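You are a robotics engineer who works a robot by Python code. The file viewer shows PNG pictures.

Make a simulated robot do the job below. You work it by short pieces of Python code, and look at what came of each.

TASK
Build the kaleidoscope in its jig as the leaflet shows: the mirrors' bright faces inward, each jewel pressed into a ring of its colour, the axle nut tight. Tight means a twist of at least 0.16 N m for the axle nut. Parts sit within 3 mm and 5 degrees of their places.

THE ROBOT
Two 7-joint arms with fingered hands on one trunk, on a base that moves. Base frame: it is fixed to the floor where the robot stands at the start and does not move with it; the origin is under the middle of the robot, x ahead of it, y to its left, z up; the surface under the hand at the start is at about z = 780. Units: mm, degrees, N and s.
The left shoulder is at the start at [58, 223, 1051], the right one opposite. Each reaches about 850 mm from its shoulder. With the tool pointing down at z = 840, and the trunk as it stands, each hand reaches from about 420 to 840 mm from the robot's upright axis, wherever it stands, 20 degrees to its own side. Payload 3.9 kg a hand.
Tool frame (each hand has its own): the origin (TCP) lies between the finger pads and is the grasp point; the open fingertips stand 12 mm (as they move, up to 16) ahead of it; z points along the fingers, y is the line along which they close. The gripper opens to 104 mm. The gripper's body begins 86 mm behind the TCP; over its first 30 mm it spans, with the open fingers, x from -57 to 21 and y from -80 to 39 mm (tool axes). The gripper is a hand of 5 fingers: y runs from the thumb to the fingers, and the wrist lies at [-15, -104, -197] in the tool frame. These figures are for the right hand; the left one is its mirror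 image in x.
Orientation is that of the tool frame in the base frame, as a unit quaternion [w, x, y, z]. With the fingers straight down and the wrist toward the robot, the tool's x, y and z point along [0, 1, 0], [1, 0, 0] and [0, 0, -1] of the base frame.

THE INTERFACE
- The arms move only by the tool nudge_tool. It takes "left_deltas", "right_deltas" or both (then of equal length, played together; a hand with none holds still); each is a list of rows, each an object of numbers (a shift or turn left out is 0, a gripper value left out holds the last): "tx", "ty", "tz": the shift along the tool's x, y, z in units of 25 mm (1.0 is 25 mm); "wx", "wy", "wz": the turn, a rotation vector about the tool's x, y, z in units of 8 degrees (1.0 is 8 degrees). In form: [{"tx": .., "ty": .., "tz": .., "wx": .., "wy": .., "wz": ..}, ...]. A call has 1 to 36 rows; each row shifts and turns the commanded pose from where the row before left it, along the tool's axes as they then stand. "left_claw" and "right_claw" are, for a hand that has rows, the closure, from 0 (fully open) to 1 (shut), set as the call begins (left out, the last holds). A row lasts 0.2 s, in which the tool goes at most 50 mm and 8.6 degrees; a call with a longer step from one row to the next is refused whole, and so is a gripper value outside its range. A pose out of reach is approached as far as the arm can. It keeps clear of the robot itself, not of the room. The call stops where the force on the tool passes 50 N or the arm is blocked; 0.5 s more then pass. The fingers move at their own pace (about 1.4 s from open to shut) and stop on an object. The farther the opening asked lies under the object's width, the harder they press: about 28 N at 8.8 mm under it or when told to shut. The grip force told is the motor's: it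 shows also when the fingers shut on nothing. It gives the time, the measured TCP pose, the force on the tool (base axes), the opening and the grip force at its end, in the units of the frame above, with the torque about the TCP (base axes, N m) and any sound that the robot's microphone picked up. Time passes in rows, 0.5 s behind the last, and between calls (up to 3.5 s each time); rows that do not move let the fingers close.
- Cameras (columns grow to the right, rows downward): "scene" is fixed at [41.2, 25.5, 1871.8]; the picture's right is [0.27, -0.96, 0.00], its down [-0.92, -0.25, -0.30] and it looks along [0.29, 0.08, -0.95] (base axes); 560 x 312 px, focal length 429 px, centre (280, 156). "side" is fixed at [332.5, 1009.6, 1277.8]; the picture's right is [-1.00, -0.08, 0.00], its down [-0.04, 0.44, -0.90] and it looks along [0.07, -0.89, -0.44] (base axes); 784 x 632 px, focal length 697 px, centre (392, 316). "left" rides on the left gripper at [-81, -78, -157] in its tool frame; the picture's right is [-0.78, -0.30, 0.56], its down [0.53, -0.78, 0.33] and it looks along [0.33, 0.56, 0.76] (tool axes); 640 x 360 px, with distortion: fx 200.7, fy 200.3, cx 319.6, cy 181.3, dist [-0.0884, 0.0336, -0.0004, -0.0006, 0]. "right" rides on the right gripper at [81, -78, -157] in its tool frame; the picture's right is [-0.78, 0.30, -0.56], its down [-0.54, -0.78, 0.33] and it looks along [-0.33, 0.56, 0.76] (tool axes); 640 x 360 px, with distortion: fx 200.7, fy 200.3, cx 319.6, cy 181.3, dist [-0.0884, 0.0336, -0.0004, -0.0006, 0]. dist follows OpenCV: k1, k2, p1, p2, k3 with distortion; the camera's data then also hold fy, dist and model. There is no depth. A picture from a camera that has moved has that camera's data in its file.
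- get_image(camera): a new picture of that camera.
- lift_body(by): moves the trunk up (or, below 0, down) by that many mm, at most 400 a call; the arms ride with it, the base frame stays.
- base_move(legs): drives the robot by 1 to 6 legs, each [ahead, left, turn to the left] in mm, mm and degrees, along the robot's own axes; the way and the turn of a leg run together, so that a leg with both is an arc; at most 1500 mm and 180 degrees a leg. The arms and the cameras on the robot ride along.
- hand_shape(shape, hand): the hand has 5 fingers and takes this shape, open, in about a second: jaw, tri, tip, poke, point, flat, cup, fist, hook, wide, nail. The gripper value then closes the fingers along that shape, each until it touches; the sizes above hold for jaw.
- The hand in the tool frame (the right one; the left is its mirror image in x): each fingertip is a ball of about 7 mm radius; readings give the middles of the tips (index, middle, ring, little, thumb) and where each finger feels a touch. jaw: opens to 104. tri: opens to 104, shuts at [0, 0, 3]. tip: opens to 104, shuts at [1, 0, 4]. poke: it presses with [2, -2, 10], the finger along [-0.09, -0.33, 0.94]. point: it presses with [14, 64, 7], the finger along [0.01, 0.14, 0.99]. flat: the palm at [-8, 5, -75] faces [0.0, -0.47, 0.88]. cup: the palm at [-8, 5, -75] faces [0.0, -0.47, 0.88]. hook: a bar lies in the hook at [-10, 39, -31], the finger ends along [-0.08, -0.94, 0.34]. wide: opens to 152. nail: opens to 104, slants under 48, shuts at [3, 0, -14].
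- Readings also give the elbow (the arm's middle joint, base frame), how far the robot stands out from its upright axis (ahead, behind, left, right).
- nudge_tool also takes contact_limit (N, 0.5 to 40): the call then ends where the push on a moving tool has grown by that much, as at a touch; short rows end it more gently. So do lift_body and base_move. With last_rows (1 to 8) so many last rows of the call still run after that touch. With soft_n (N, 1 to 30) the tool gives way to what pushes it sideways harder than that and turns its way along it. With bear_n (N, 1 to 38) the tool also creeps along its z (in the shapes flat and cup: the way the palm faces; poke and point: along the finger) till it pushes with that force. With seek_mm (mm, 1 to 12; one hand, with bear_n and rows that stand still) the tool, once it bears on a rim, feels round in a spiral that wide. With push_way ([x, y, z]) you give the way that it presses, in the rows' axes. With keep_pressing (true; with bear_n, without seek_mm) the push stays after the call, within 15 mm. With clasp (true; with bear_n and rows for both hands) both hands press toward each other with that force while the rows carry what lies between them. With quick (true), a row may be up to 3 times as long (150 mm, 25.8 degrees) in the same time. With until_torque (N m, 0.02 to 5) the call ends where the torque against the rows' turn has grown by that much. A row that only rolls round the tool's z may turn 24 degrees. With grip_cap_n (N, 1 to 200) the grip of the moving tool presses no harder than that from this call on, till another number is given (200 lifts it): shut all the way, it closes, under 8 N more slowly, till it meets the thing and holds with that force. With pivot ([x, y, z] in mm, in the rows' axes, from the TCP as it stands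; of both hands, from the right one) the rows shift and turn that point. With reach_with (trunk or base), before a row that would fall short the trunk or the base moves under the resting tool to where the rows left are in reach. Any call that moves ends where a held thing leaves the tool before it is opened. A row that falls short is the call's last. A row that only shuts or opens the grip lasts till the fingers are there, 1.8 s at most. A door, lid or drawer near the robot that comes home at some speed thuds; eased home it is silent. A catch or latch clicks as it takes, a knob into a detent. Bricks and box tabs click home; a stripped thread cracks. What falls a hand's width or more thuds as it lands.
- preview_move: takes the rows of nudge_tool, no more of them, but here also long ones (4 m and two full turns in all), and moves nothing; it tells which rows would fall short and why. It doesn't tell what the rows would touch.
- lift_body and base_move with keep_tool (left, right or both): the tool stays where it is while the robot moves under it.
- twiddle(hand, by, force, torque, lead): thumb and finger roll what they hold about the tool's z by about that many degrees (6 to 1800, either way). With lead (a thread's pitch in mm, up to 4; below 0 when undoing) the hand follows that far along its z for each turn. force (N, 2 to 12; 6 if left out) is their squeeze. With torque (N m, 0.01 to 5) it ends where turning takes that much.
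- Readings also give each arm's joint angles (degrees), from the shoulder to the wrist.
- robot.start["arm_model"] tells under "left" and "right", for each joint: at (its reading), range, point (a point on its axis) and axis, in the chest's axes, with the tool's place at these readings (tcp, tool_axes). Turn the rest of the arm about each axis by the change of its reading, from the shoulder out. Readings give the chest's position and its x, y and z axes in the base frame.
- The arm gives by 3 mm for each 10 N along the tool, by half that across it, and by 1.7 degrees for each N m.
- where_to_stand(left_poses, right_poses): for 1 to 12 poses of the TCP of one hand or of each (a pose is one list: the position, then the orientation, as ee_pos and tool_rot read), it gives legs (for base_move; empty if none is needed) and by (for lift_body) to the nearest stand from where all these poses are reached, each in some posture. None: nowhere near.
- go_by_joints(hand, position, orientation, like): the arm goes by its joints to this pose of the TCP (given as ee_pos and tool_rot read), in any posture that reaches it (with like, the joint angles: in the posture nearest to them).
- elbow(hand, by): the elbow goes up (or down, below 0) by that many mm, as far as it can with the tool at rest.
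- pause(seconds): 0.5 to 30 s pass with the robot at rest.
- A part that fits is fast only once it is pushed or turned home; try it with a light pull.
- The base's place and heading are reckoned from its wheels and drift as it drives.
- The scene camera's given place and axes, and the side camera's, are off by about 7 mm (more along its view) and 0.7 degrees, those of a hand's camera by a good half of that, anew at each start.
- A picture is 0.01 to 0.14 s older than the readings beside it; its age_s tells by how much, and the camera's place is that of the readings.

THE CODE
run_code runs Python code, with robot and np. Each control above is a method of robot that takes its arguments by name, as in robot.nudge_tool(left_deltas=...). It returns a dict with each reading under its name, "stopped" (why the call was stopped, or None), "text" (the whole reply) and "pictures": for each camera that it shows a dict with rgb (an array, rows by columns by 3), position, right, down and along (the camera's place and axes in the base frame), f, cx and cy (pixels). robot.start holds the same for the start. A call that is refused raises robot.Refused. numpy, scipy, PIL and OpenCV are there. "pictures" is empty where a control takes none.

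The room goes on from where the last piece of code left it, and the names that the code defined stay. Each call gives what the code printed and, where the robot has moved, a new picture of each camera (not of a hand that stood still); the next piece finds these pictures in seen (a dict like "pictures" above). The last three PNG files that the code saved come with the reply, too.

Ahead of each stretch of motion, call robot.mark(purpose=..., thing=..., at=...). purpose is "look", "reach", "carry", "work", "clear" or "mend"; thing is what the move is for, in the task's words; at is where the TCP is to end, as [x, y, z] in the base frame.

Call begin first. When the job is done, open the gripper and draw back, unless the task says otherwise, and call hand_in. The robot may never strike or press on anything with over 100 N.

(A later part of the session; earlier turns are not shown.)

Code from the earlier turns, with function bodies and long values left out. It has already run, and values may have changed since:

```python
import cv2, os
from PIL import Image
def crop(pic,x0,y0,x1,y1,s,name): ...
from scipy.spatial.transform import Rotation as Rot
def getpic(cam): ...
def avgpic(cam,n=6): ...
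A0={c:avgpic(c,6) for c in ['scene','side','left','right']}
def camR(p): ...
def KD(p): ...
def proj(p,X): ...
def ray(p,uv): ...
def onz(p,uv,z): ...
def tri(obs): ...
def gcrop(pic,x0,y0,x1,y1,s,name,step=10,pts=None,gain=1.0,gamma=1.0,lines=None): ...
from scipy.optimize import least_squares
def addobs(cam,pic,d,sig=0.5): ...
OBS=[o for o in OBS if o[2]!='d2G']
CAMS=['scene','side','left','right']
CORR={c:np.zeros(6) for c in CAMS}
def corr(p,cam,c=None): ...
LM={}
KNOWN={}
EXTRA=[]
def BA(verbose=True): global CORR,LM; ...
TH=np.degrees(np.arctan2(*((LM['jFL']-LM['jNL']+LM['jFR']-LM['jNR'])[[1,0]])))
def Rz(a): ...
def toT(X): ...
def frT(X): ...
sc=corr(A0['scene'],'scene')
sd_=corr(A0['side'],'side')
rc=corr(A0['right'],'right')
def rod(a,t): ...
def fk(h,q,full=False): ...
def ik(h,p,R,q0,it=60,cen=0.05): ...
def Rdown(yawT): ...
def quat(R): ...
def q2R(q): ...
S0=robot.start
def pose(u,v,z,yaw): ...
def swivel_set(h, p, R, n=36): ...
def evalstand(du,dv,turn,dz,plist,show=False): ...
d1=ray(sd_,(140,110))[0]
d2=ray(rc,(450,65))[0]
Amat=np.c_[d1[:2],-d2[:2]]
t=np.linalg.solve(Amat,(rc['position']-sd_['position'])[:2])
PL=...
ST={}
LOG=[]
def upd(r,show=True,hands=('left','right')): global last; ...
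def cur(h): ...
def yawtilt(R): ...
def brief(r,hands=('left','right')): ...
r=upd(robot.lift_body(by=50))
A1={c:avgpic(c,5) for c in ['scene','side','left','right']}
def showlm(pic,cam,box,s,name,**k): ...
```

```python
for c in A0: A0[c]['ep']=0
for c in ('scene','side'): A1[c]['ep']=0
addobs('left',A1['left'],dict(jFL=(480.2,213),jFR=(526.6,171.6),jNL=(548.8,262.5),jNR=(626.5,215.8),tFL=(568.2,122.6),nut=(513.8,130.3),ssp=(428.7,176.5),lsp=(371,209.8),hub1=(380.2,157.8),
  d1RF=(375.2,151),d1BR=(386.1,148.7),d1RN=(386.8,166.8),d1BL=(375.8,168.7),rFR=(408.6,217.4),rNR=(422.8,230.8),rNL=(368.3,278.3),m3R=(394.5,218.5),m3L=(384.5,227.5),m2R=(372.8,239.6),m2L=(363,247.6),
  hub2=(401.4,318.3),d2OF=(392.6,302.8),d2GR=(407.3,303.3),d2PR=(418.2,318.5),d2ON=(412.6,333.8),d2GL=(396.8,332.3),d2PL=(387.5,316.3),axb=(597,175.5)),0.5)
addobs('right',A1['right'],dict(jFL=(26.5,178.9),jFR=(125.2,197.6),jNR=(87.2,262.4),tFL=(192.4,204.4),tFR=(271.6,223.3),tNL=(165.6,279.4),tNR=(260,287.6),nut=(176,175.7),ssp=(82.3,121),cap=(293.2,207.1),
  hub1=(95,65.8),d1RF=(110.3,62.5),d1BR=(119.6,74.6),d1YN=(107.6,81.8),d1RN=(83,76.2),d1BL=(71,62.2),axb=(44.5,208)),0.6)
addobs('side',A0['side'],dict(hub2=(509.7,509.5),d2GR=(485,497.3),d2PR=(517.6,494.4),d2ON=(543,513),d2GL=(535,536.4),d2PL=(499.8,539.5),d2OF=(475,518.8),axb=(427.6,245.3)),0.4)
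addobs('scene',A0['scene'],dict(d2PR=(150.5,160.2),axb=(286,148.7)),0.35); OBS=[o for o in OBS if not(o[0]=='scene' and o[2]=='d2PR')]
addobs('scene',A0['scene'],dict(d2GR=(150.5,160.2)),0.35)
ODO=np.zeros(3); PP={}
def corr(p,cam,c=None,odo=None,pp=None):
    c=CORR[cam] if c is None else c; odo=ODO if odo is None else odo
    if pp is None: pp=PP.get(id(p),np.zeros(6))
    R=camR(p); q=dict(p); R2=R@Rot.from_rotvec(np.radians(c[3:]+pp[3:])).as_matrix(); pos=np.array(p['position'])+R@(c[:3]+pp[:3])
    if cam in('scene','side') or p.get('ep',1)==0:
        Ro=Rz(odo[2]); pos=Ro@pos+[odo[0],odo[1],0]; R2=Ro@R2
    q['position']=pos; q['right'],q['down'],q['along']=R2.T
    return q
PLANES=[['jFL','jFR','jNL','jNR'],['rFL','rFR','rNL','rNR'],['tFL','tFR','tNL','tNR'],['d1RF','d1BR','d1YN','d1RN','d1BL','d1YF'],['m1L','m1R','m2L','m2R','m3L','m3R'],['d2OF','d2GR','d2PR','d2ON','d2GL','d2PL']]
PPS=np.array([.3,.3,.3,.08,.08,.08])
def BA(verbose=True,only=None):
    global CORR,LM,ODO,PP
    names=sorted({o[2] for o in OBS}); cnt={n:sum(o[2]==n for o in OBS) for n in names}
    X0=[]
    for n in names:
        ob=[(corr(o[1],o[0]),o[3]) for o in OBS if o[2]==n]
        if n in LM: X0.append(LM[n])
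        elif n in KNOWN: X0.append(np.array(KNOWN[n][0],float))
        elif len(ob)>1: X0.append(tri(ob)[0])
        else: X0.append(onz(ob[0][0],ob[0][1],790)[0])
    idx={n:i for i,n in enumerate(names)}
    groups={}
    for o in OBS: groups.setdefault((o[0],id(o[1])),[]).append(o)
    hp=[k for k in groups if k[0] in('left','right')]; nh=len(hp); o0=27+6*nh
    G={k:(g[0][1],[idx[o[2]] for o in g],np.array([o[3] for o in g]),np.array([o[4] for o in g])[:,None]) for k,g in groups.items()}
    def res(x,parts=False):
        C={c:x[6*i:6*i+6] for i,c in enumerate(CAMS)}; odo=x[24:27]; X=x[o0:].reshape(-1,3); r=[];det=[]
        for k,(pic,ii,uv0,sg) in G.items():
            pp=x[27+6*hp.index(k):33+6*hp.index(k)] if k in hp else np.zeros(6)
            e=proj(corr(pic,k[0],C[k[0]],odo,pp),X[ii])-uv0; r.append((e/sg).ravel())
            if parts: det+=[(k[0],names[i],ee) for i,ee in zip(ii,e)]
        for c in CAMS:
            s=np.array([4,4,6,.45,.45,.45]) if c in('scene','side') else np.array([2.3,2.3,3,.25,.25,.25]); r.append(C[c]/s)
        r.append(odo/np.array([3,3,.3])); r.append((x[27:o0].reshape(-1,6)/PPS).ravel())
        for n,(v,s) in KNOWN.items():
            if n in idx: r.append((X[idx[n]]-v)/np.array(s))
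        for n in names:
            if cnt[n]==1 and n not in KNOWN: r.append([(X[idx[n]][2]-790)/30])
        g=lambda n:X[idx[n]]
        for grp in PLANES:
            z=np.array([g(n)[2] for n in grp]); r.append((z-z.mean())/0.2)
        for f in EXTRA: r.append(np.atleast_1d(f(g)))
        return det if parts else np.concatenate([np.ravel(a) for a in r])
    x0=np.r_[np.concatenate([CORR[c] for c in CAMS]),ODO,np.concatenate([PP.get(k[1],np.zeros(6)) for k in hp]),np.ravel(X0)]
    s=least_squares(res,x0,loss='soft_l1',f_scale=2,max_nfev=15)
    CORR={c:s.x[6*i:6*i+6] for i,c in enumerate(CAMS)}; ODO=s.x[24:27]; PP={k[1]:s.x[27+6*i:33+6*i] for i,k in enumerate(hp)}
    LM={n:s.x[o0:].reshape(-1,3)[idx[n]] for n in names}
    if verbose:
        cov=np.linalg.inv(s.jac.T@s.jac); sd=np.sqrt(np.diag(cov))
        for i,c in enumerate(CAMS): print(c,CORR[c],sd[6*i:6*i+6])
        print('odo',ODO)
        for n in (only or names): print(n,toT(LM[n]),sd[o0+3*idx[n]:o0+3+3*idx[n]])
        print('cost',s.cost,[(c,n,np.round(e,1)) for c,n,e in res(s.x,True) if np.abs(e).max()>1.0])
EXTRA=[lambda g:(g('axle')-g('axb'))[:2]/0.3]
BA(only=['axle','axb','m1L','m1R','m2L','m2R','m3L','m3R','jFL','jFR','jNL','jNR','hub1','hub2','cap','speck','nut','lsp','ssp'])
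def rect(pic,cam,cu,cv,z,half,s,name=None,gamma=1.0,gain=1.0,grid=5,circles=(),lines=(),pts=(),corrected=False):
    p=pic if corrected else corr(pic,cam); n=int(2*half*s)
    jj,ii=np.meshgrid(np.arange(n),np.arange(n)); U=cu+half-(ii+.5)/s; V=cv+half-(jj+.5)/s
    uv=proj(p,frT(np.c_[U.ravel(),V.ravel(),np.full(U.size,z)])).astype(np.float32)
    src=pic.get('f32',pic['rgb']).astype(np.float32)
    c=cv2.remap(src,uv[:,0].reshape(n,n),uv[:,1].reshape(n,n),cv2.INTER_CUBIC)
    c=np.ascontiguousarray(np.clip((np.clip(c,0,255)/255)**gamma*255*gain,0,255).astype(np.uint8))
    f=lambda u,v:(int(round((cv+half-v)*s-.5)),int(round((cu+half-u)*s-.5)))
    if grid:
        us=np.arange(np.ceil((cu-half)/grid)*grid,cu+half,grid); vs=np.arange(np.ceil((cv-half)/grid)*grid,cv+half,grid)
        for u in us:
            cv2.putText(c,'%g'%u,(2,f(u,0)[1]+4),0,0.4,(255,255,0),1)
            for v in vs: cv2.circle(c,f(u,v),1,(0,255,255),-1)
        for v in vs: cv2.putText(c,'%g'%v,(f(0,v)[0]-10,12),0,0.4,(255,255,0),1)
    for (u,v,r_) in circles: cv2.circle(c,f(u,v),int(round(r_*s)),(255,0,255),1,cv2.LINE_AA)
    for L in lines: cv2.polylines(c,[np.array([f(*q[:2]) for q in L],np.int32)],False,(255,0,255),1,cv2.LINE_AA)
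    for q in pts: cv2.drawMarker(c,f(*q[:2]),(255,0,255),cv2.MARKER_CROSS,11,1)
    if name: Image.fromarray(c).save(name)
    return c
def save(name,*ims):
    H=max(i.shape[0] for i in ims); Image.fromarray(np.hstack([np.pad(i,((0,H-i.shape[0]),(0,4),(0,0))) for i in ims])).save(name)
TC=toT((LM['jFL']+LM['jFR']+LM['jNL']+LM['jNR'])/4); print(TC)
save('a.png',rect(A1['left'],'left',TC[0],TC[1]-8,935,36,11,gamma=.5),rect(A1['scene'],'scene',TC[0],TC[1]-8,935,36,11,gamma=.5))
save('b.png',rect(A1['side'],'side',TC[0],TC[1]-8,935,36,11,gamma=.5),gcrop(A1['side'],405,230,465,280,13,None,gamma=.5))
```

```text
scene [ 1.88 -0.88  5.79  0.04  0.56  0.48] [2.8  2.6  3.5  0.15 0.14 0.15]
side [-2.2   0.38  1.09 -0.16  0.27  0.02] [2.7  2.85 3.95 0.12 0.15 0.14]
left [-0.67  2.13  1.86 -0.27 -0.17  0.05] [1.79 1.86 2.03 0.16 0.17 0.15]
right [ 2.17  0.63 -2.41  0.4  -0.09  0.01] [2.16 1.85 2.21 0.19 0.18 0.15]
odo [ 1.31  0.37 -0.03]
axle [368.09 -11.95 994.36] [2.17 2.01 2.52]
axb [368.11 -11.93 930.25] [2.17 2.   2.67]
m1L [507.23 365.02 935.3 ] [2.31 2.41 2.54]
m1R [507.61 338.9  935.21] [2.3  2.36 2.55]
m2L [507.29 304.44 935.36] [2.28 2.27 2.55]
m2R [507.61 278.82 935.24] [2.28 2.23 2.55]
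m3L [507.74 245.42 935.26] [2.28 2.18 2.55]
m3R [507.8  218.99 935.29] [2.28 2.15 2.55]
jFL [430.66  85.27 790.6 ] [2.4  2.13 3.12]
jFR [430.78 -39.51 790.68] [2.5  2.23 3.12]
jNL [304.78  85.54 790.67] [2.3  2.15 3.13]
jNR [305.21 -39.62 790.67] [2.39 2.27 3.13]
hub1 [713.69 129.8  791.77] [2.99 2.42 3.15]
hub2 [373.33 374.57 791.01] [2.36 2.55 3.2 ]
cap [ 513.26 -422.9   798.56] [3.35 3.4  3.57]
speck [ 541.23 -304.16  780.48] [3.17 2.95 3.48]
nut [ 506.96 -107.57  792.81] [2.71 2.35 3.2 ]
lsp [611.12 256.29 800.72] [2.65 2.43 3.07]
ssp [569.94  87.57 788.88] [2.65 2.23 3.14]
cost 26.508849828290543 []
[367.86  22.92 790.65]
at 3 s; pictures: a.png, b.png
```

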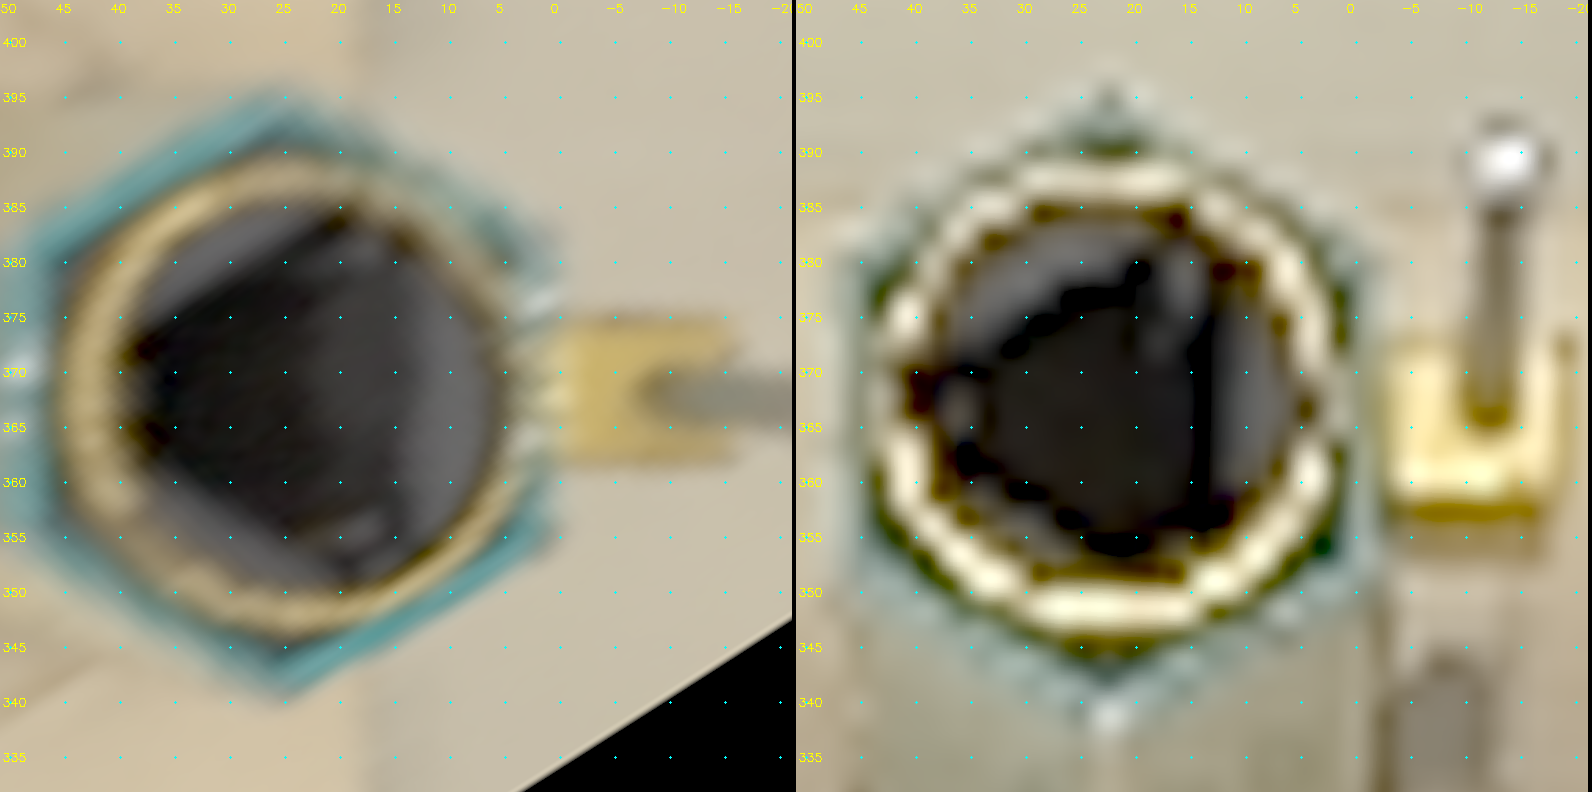

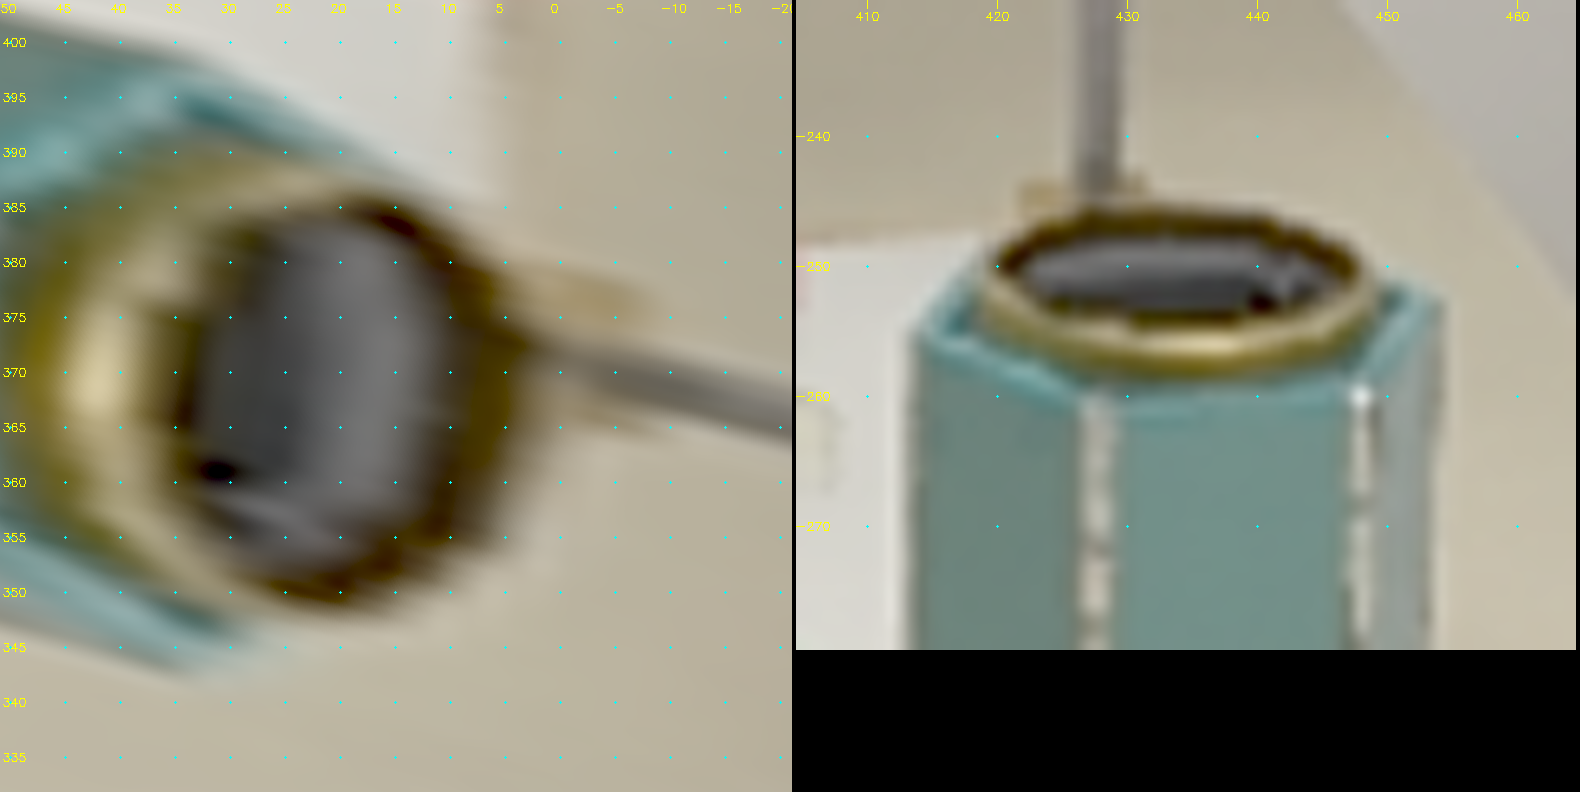

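```python
from scipy.interpolate import PchipInterpolator
from scipy.spatial.transform import Slerp
def mkrows(p0,R0,wps,v=40.,w=7.5,n=None,ease=True,rounding=25.):
    """wps: list of (pos base, R). Smooth path with rounded corners, eased; returns rows and poses."""
    P=[np.array(p0,float)]+[np.array(a[0],float) for a in wps]; Rs=[R0]+[a[1] for a in wps]
    seg=[max(np.linalg.norm(P[i+1]-P[i])/v,np.degrees(Rot.from_matrix(Rs[i].T@Rs[i+1]).magnitude())/w,1e-4) for i in range(len(P)-1)]
    s=np.r_[0,np.cumsum(seg)]; L=s[-1]
    sl=Slerp(s,Rot.from_matrix(np.array(Rs))); P=np.array(P)
    lin=lambda x:np.array([np.interp(x,s,P[:,k]) for k in range(3)])
    def pos(x):
        for i in range(1,len(s)-1):
            d=min(rounding/v,seg[i-1]/2,seg[i]/2)
            if abs(x-s[i])<d:
                t=(x-s[i]+d)/(2*d); return (1-t)**2*lin(s[i]-d)+2*t*(1-t)*P[i]+t*t*lin(s[i]+d)
        return lin(x)
    if n is None: n=int(np.ceil(L+(1.5 if ease and L>1 else 0)))
    n=max(n,1); wt=np.ones(n)
    if ease and n>=3:
        wt[0]=.5; wt[-1]=.35
        if n>=5: wt[-2]=.7
    xs=np.minimum(np.cumsum(wt)/wt.sum()*L,L); rows=[]; p=P[0]; R=R0; poses=[]
    for x in xs:
        pn=pos(x); Rn=sl([x]).as_matrix()[0]; t=R.T@(pn-p)/25; wv=np.degrees(Rot.from_matrix(R.T@Rn).as_rotvec())/8
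        rows.append(dict(tx=float(t[0]),ty=float(t[1]),tz=float(t[2]),wx=float(wv[0]),wy=float(wv[1]),wz=float(wv[2]))); p,R=pn,Rn; poses.append((pn,Rn))
    return rows,poses
def W(u,v,z,yaw): return (frT([u,v,z]),Rdown(yaw) if np.isscalar(yaw) else yaw)
def claw(mm): return float(np.clip(1-mm/104.,0,1))
def go(h,wps,open_mm=None,v=40.,w=7.5,n=None,ease=True,hold=0,show=True,start=None,rounding=25.,**kw):
    p0,R0=cur(h) if start is None else start
    rows,poses=mkrows(p0,R0,wps,v,w,n,ease,rounding); rows+=[{} for _ in range(hold)]
    if open_mm is not None: kw[h+'_claw']=claw(open_mm)
    r=robot.nudge_tool(**{h+'_deltas':rows},**kw); upd(r,show,(h,))
    if show:
        p,R=cur(h); print('   err T',toT(p-poses[-1][0]),'rot',np.degrees(Rot.from_matrix(poses[-1][1].T@R).as_rotvec()),'rows',len(rows))
    return r
def prev(h,wps,**k):
    rows,_=mkrows(*cur(h),wps,**k); r=robot.preview_move(**{h+'_deltas':rows}); print(len(rows),r['text']); return r
M={k:toT((LM[k+'L']+LM[k+'R'])/2) for k in('m1','m2','m3')}; print(M)
robot.mark(purpose='reach',thing='mirror',at=list(frT(M['m2']+[0,0,-5])))
upd(robot.hand_shape(shape='tip',hand='left'),True,('left',)); print(ST['left_fingertips'])
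wp=[W(M['m2'][0],M['m2'][1],975,0)]
prev('left',wp)
go('left',wp,open_mm=26,hold=1); print(ST['left_fingertips'])
```

```text
{'m1': array([507.42, 351.96, 935.25]), 'm2': array([507.45, 291.63, 935.3 ]), 'm3': array([507.77, 232.2 , 935.27])}
t 4.0 stopped: None
  left T [ 481.67  250.94 1176.6 ] yaw -15.5 tilt [-0.3  -0.17] F [-0.21  0.37 -0.2 ] M [-0.01, -0.01, 0.0] open 97.3 grip 0.1
     q [96.3, 48.5, -35.7, 94.4, 66.7, -115.2, 29.5] elbowT [ 293.  443. 1131.]
[[-0.4, 57.8, 2.0], [8.8, -4.4, -41.9], [24.1, -6.7, -52.2], [36.3, -8.6, -56.6], [0.0, -58.9, 2.3]]
7 every row is in reach
left fingertips at the last pose, as now bent (base frame): [[468.0, 432.0, 975.0], [406.0, 424.0, 1023.0], [397.0, 438.0, 1029.0], [394.0, 449.0, 1036.0], [354.0, 401.0, 975.0]]
t 7.1 stopped: None
  left T [508.34 291.5  977.8 ] yaw -0.2 tilt [-0.14  0.18] F [ 0.26 -0.18  0.5 ] M [0.0, 0.04, -0.04] open 25.0 grip 0.0
     q [71.1, 66.6, -46.1, 109.7, 58.5, -89.3, 48.3] elbowT [ 224.  518. 1057.]
  > left joints allow a turn about the tool's z of: [180.0, -150.0]
   err T [ 0.89 -0.13  2.8 ] rot [0.14 0.18 0.18] rows 8
[[0.1, 18.7, 4.1], [9.6, -4.0, -46.9], [24.5, -6.8, -54.7], [37.4, -8.1, -61.7], [0.5, -20.3, 4.0]]
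at 7 s; pictures: scene, left, side
```

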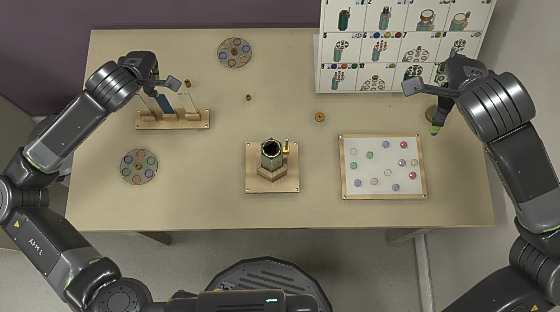

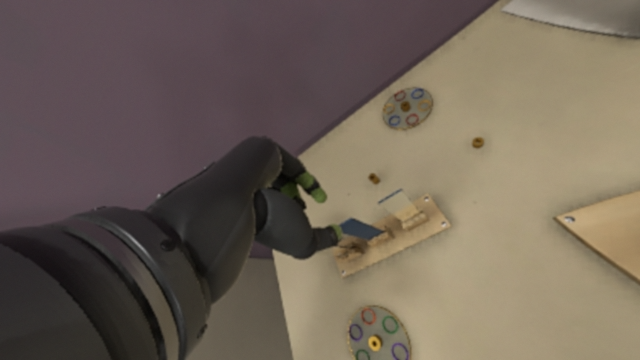

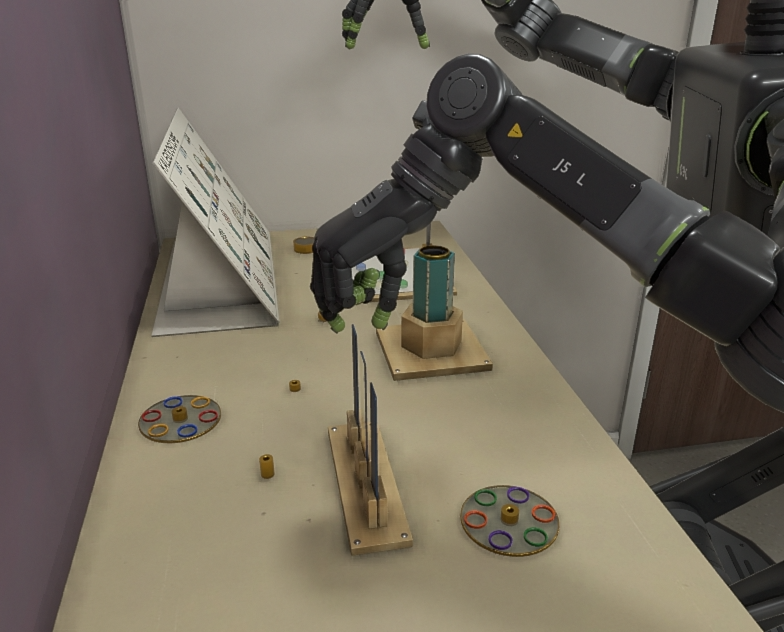

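```python
def tips(h):
    p,R=cur(h); return p+np.array(ST[h+'_fingertips'])@R.T
def snap(*cams,n=3):
    return {c:avgpic(c,n) for c in cams}
B=snap('side','left')
T=tips('left'); print(toT(T))
def circ(p,X,r):
    d=X-p['position']; d/=np.linalg.norm(d); a=np.cross(d,[0,0,1.]); a/=np.linalg.norm(a); b=np.cross(d,a); t=np.linspace(0,2*np.pi,25)
    return proj(p,X+r*(np.outer(np.cos(t),a)+np.outer(np.sin(t),b)))
def over(pic,cam,box,s,name=None,balls=(),pts=None,lines=(),**k):
    p=corr(pic,cam); L=[circ(p,X,7) for X in balls]+[proj(p,l) for l in lines]
    return gcrop(pic,*box,s,name,pts=None if pts is None else proj(p,pts),lines=L,**k)
over(B['side'],'side',(295,220,425,400),7,'a.png',balls=T[[0,4]],pts=list(LM.values()))
over(B['left'],'left',(280,80,500,360),5,'b.png',balls=T[[0,4]],pts=list(LM.values()))
```

```text
[[ 527.03  291.56  973.65]
 [ 504.48  300.96 1024.74]
 [ 501.75  315.85 1032.59]
 [ 500.5   328.73 1039.64]
 [ 488.03  292.08  973.85]]
at 7 s; pictures: a.png, b.png
```

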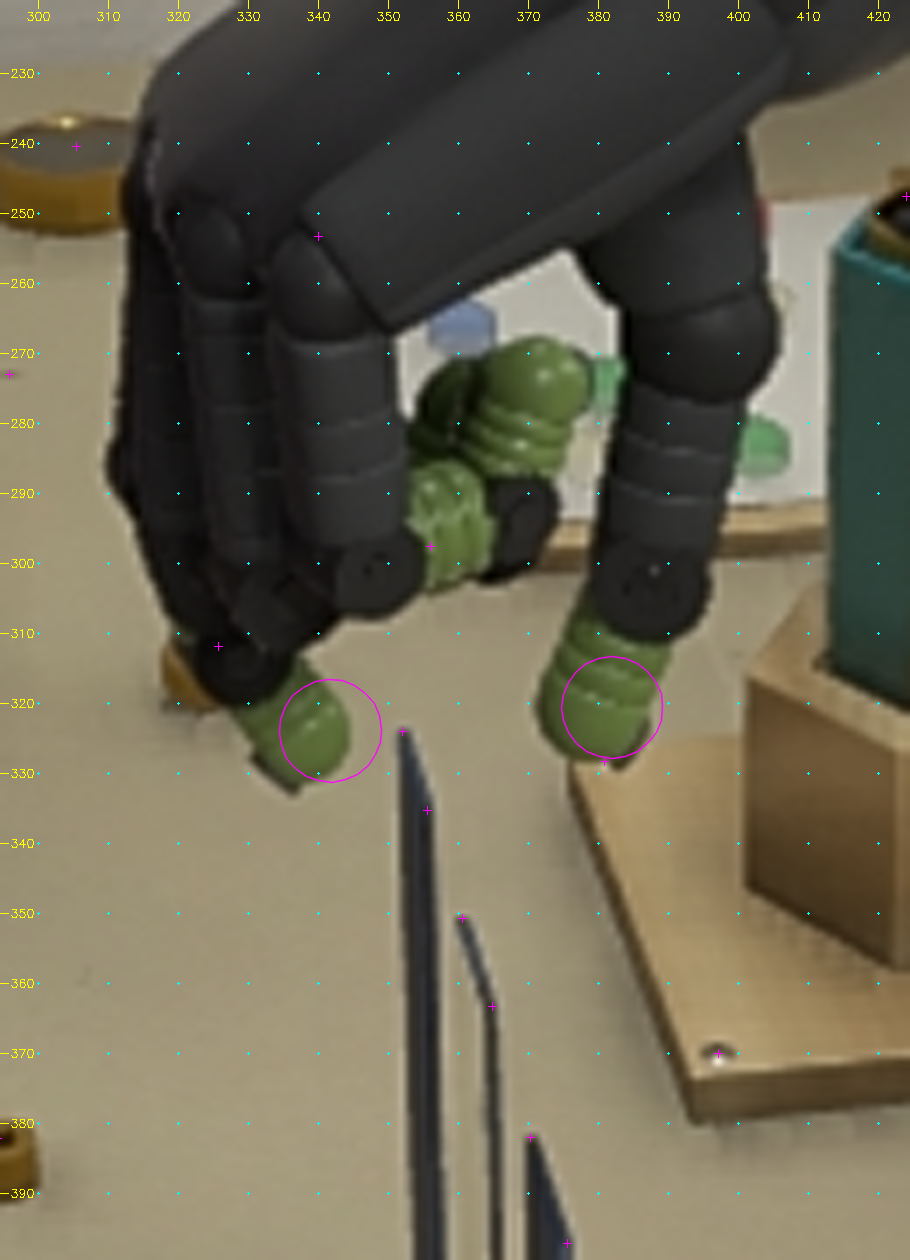

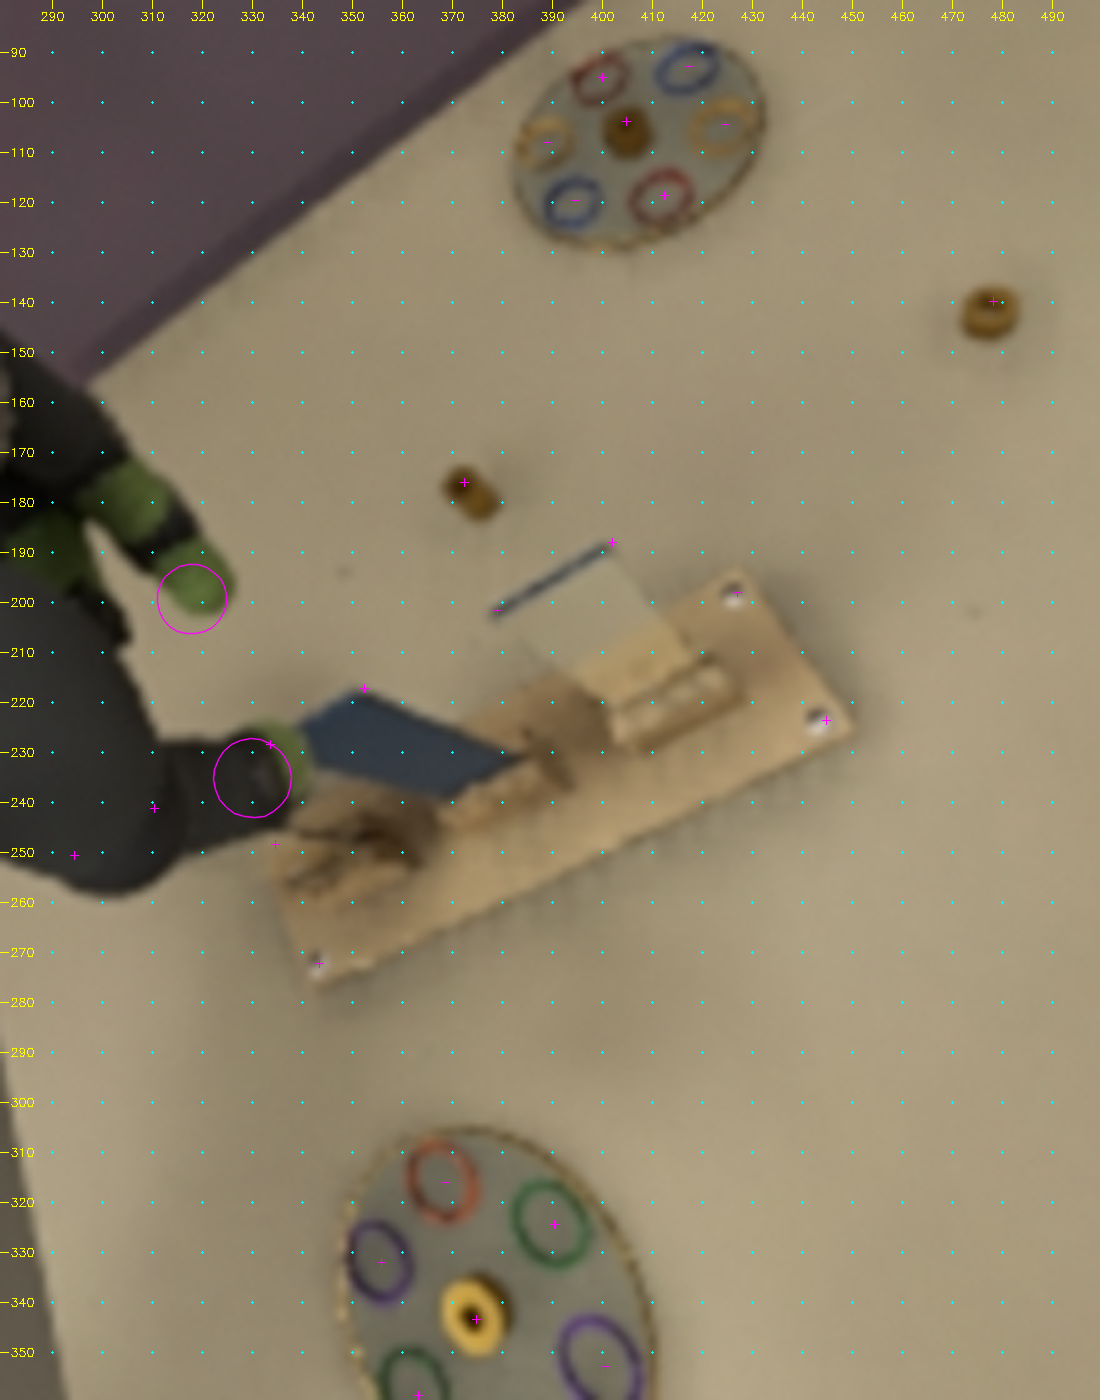

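```python
MNT={}
for h,sg in(('left',-1),('right',1)):
    pic=S0['pictures'][h]; p=np.array(S0[h+'_ee_pos']); R=q2R(S0[h+'_tool_rot'])
    print(h,R.T@(pic['position']-p),(R.T@camR(pic)).T.round(4))
    pic=last['pictures'].get(h)
    if pic is not None:
        p,R=cur(h); print(h,R.T@(pic['position']-p),(R.T@camR(pic)).T.round(4))
print(last['pictures']['left']['position'],seen['left']['position'],B['left']['position'])
np.set_printoptions(precision=4)
print(camR(last['pictures']['left']),camR(B['left']))
for h in('left','right'):
    pic=S0['pictures'][h]; p=np.array(S0[h+'_ee_pos']); R=q2R(S0[h+'_tool_rot']); print(R.T@(pic['position']-p),(R.T@camR(pic)).T)
p,R=cur('left'); pic=last['pictures']['left']; print(R.T@(pic['position']-p),(R.T@camR(pic)).T)
np.set_printoptions(precision=2)
print(last['text'])
```

```text
left [ -81.6   -78.24 -156.58] [[-0.78 -0.29  0.56]
 [ 0.53 -0.78  0.33]
 [ 0.33  0.56  0.76]]
right [  80.83  -77.31 -156.98] [[-0.78  0.3  -0.56]
 [-0.54 -0.78  0.33]
 [-0.34  0.56  0.76]]
Traceback (most recent call last):
  File "code16", line 9, in <module>
    print(last['pictures']['left']['position'],seen['left']['position'],B['left']['position'])
          ~~~~~~~~~~~~~~~~^^^^^^^^
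KeyError: 'left'
at 7 s; pictures: none, as the robot has not moved
```

```python
print(last['pictures'].keys(), seen.keys())
print(seen['left']['position'],B['left']['position'])
np.set_printoptions(precision=4)
for h in('left','right'):
    pic=S0['pictures'][h]; p=np.array(S0[h+'_ee_pos']); R=q2R(S0[h+'_tool_rot']); print(R.T@(pic['position']-p),(R.T@camR(pic)).T)
p,R=cur('left'); pic=B['left']; print(R.T@(pic['position']-p),(R.T@camR(pic)).T)
np.set_printoptions(precision=2)
print(last['text'])
r=robot.get_image(camera='left'); print(r.keys(), r['pictures']['left']['position'])
```

```text
dict_keys([]) dict_keys(['scene', 'right', 'left', 'side'])
[ 358.   316.7 1133.8] [ 358.   316.7 1133.8]
[ -81.6     -78.2433 -156.5793] [[-0.7764 -0.2947  0.5571]
 [ 0.5342 -0.7767  0.3336]
 [ 0.3344  0.5566  0.7605]]
[  80.8312  -77.308  -156.9768] [[-0.7752  0.2957 -0.5582]
 [-0.535  -0.7773  0.3311]
 [-0.336   0.5553  0.7607]]
[ -81.3765  -79.0265 -156.0681] [[-0.7766 -0.2955  0.5564]
 [ 0.5348 -0.776   0.3343]
 [ 0.333   0.5571  0.7607]]
t: 7.1
left_ee_pos: [412.3, 416.4, 977.8]
left_tool_rot: [-0.002, 0.607, 0.795, 0.0]
left_wrist_force: [0.3, -0.1, 0.5]
left_moment: [0.0, 0.04, -0.04]
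left_opening: 25.0
left_gripper_force: 0.0
left_shape: tip
left_fingertips: [[0.1, 18.7, 4.1], [9.6, -4.0, -46.9], [24.5, -6.8, -54.7], [37.4, -8.1, -61.7], [0.5, -20.3, 4.0]]
left_joint angles: [71.1, 66.6, -46.1, 109.7, 58.5, -89.3, 48.3]
left_elbow: [78.2, 559.2, 1057.2]
right_ee_pos: [431.0, -168.2, 1174.5]
right_tool_rot: [0.0, 0.707, 0.707, -0.002]
right_wrist_force: [0.7, 0.2, -0.3]
right_moment: [-0.01, -0.03, 0.03]
right_opening: 103.8
right_gripper_force: 0.0
right_shape: jaw
right_fingertips: [[5.8, 57.8, 4.0], [-11.1, 58.5, 4.3], [-28.4, 59.4, -0.5], [-42.7, 57.3, -19.3], [-0.8, -58.5, 2.3]]
right_joint angles: [111.5, 40.5, -61.9, 91.5, -106.1, 103.9, -135.0]
right_elbow: [189.4, -379.0, 1187.4]
left joints allow a turn about the tool's z of: [180.0, -150.0]
trunk travel left (down, up): [-225.0, 166.0]
robot x, y, heading: [-97.4, 43.9, -0.1]
stands out: [606.0, 404.0, 595.0, 501.0]
chest position: [-97.1, 44.9, 1109.7]
chest axes: [[0.9949, -0.0001, -0.101], [0.0, 1.0, -0.0007], [0.101, 0.0007, 0.9949]]
dict_keys(['stopped', 'text', 'taken', 'pictures']) [ 358.   316.7 1133.8]
at 7 s; pictures: none, as the robot has not moved
```

```python
def orth(R):
    u,s,vt=np.linalg.svd(R); return u@vt
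MNT={'right':(np.array([81.2,-77.8,-156.8]),orth(np.array([[-0.7762,0.2952,-0.5572],[-0.5347,-0.7768,0.333],[-0.3345,0.5563,0.7606]]).T)),
     'left':(np.array([-81.2,-77.8,-156.8]),orth(np.array([[-0.7762,-0.2952,0.5572],[0.5347,-0.7768,0.333],[0.3345,0.5563,0.7606]]).T))}
def toolof(pic,h):
    R=camR(pic)@MNT[h][1].T; return np.array(pic['position'])-R@MNT[h][0],R
def sync(h,pic=None):
    pic=pic or getpic(h); p,R=toolof(pic,h); ST[h+'_ee_pos']=list(p); ST[h+'_tool_rot']=quat(R); return p,R
p,R=sync('left',B['left']); print(toT(p),yawtilt(R))
T=tips('left')
KNOWN['i1']=(T[0],[.5,.5,.5]); KNOWN['t1']=(T[4],[.5,.5,.5])
addobs('side',A0['side'],dict(i1=(337.6,324.2),t1=(378.8,320.8)),0.6)
addobs('left',B['left'],dict(i1=(319.6,195.8),t1=(334.2,231.8)),0.8)
addobs('left',B['left'],dict(hub1=(404.6,103.9),d1RF=(399.6,95.2),d1BR=(416.9,93.2),d1YN=(424.2,105),d1RN=(412,119),d1BL=(394.2,120),d1YF=(388.7,108.2),ssp=(478,140),lsp=(371.8,176.6),
   m3R=(401.7,188.6),m3L=(377.7,202.7),m2R=(352,217.6),rFR=(426.2,198.2),rNR=(443.2,223.5),rNL=(343.2,272.3),hub2=(374,343),d2OF=(368,315.8),d2GR=(389.7,324.3),d2PL=(355.5,331.8),jFL=(569.5,219)),0.5)
BA(only=['axle','axb','m1L','m1R','m2L','m2R','m3L','m3R','jFL','jFR','jNL','jNR','hub1','hub2','cap','nut','lsp','ssp'])
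over(B['left'],'left',(290,160,410,280),10,'b.png',balls=T[[0,4]],pts=list(LM.values()))
over(B['side'],'side',(315,290,405,400),10,'a.png',balls=T[[0,4]],pts=list(LM.values()))
```

```text
[507.29 291.05 977.01] (np.float64(-0.22746674454928364), array([-0.1 ,  0.11]))
scene [ 0.51  0.37  3.24 -0.06  0.48  0.46] [2.6  2.38 2.74 0.13 0.13 0.14]
side [ 1.67  0.41 -1.42 -0.15  0.28 -0.05] [2.09 1.37 2.38 0.11 0.15 0.13]
left [-2.25  5.08 -0.54 -0.43 -0.12  0.06] [0.88 0.83 0.97 0.13 0.13 0.14]
right [ 1.15  1.66 -5.25  0.32 -0.25 -0.03] [1.71 1.6  1.62 0.17 0.18 0.14]
odo [ 1.01  0.48 -0.02]
axle [364.51  -8.99 995.51] [1.03 1.11 1.03]
axb [364.53  -8.97 931.36] [1.01 1.08 1.04]
m1L [503.37 368.44 936.45] [0.66 0.89 0.65]
m1R [503.75 342.23 936.34] [0.65 0.94 0.66]
m2L [503.47 307.75 936.49] [0.63 0.9  0.66]
m2R [503.82 281.95 936.35] [0.6  0.78 0.65]
m3L [503.94 249.13 936.42] [0.62 0.79 0.65]
m3R [503.98 221.99 936.39] [0.63 0.79 0.65]
jFL [426.74  88.86 791.73] [0.92 1.04 1.1 ]
jFR [426.93 -36.27 791.83] [1.17 1.22 1.12]
jNL [300.8   88.58 791.83] [1.07 1.17 1.11]
jNR [301.28 -36.56 791.82] [1.26 1.31 1.12]
hub1 [709.74 133.18 792.6 ] [1.1  1.15 1.17]
hub2 [369.38 377.98 792.46] [0.88 1.01 1.06]
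cap [ 509.65 -419.55  799.49] [2.21 2.32 1.97]
nut [ 503.2  -104.33  793.78] [1.33 1.35 1.33]
lsp [607.07 259.88 801.81] [0.81 0.96 1.04]
ssp [566.01  90.75 789.93] [0.97 1.05 1.14]
cost 36.58219805240245 [('left', 't1', array([-1.1, -0.2]))]
at 7 s; pictures: b.png, a.png
```

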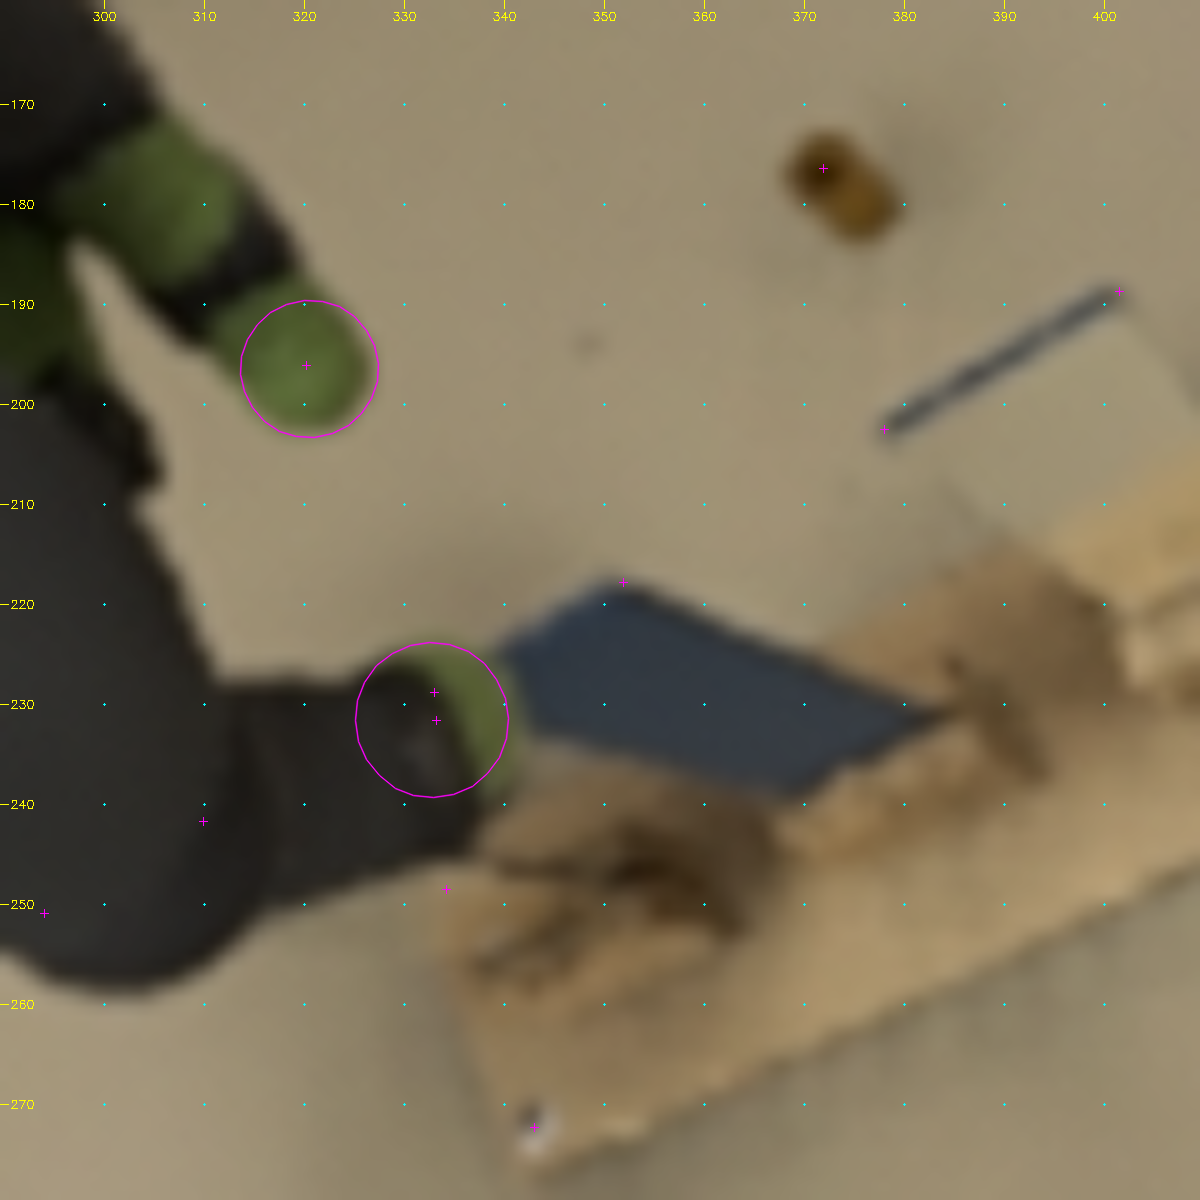

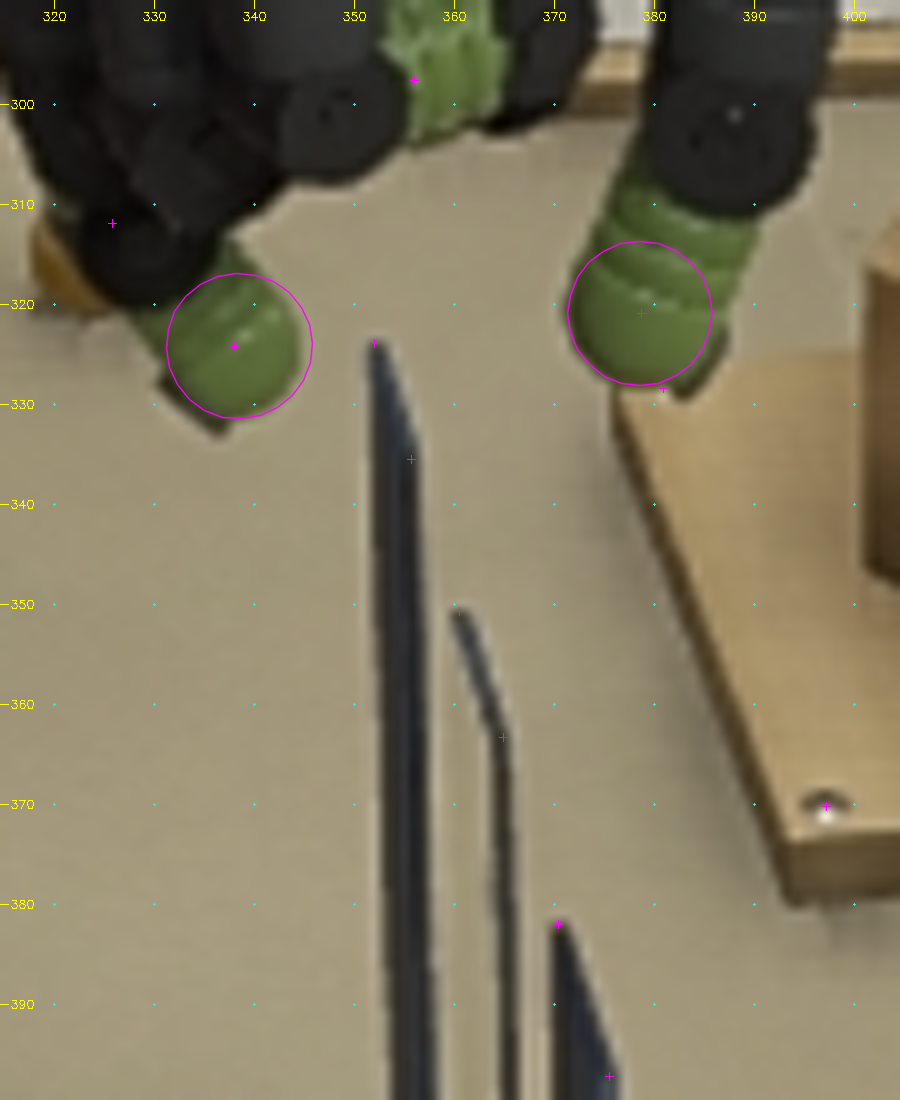

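```python
M={k:toT((LM[k+'L']+LM[k+'R'])/2) for k in('m1','m2','m3')}; print(M)
go('left',[W(M['m2'][0],M['m2'][1],955,0),W(M['m2'][0],M['m2'][1],934.5,0)],v=20,open_mm=18)
B=snap('side','left'); p,R=sync('left',B['left']); print(toT(p),yawtilt(R)); T=tips('left'); print(ST['left_fingertips'])
a=over(B['left'],'left',(290,170,390,270),8,None,balls=T[[0,4]],pts=[LM['m2L'],LM['m2R']])
b=over(B['side'],'side',(325,320,405,420),8,None,balls=T[[0,4]],pts=[LM['m2L'],LM['m2R']]); save('a.png',a,b)
```

```text
{'m1': array([503.56, 355.34, 936.4 ]), 'm2': array([503.65, 294.85, 936.42]), 'm3': array([503.96, 235.56, 936.4 ])}
t 8.4 stopped: None
  left T [504.71 293.02 934.2 ] yaw 0.4 tilt [ 0.16 -0.02] F [-0.71 -0.32 -0.2 ] M [-0.01, 0.01, -0.02] open 14.2 grip 0.0
     q [64.6, 68.9, -47.4, 112.0, 55.0, -83.0, 51.5] elbowT [ 207.  531. 1049.]
  > left joints allow a turn about the tool's z of: [200.0, -140.0]
   err T [ 1.07 -1.83 -0.3 ] rot [-0.16 -0.02 -0.4 ] rows 4
[504.26 293.06 933.9 ] (np.float64(0.27048095812751977), array([0.26, 0.03]))
[[-1.3, 16.0, 3.7], [9.6, -4.0, -46.9], [24.5, -6.8, -54.7], [36.0, -8.3, -62.0], [0.6, -15.8, 3.1]]
at 8 s; pictures: scene, left, side, a.png
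```

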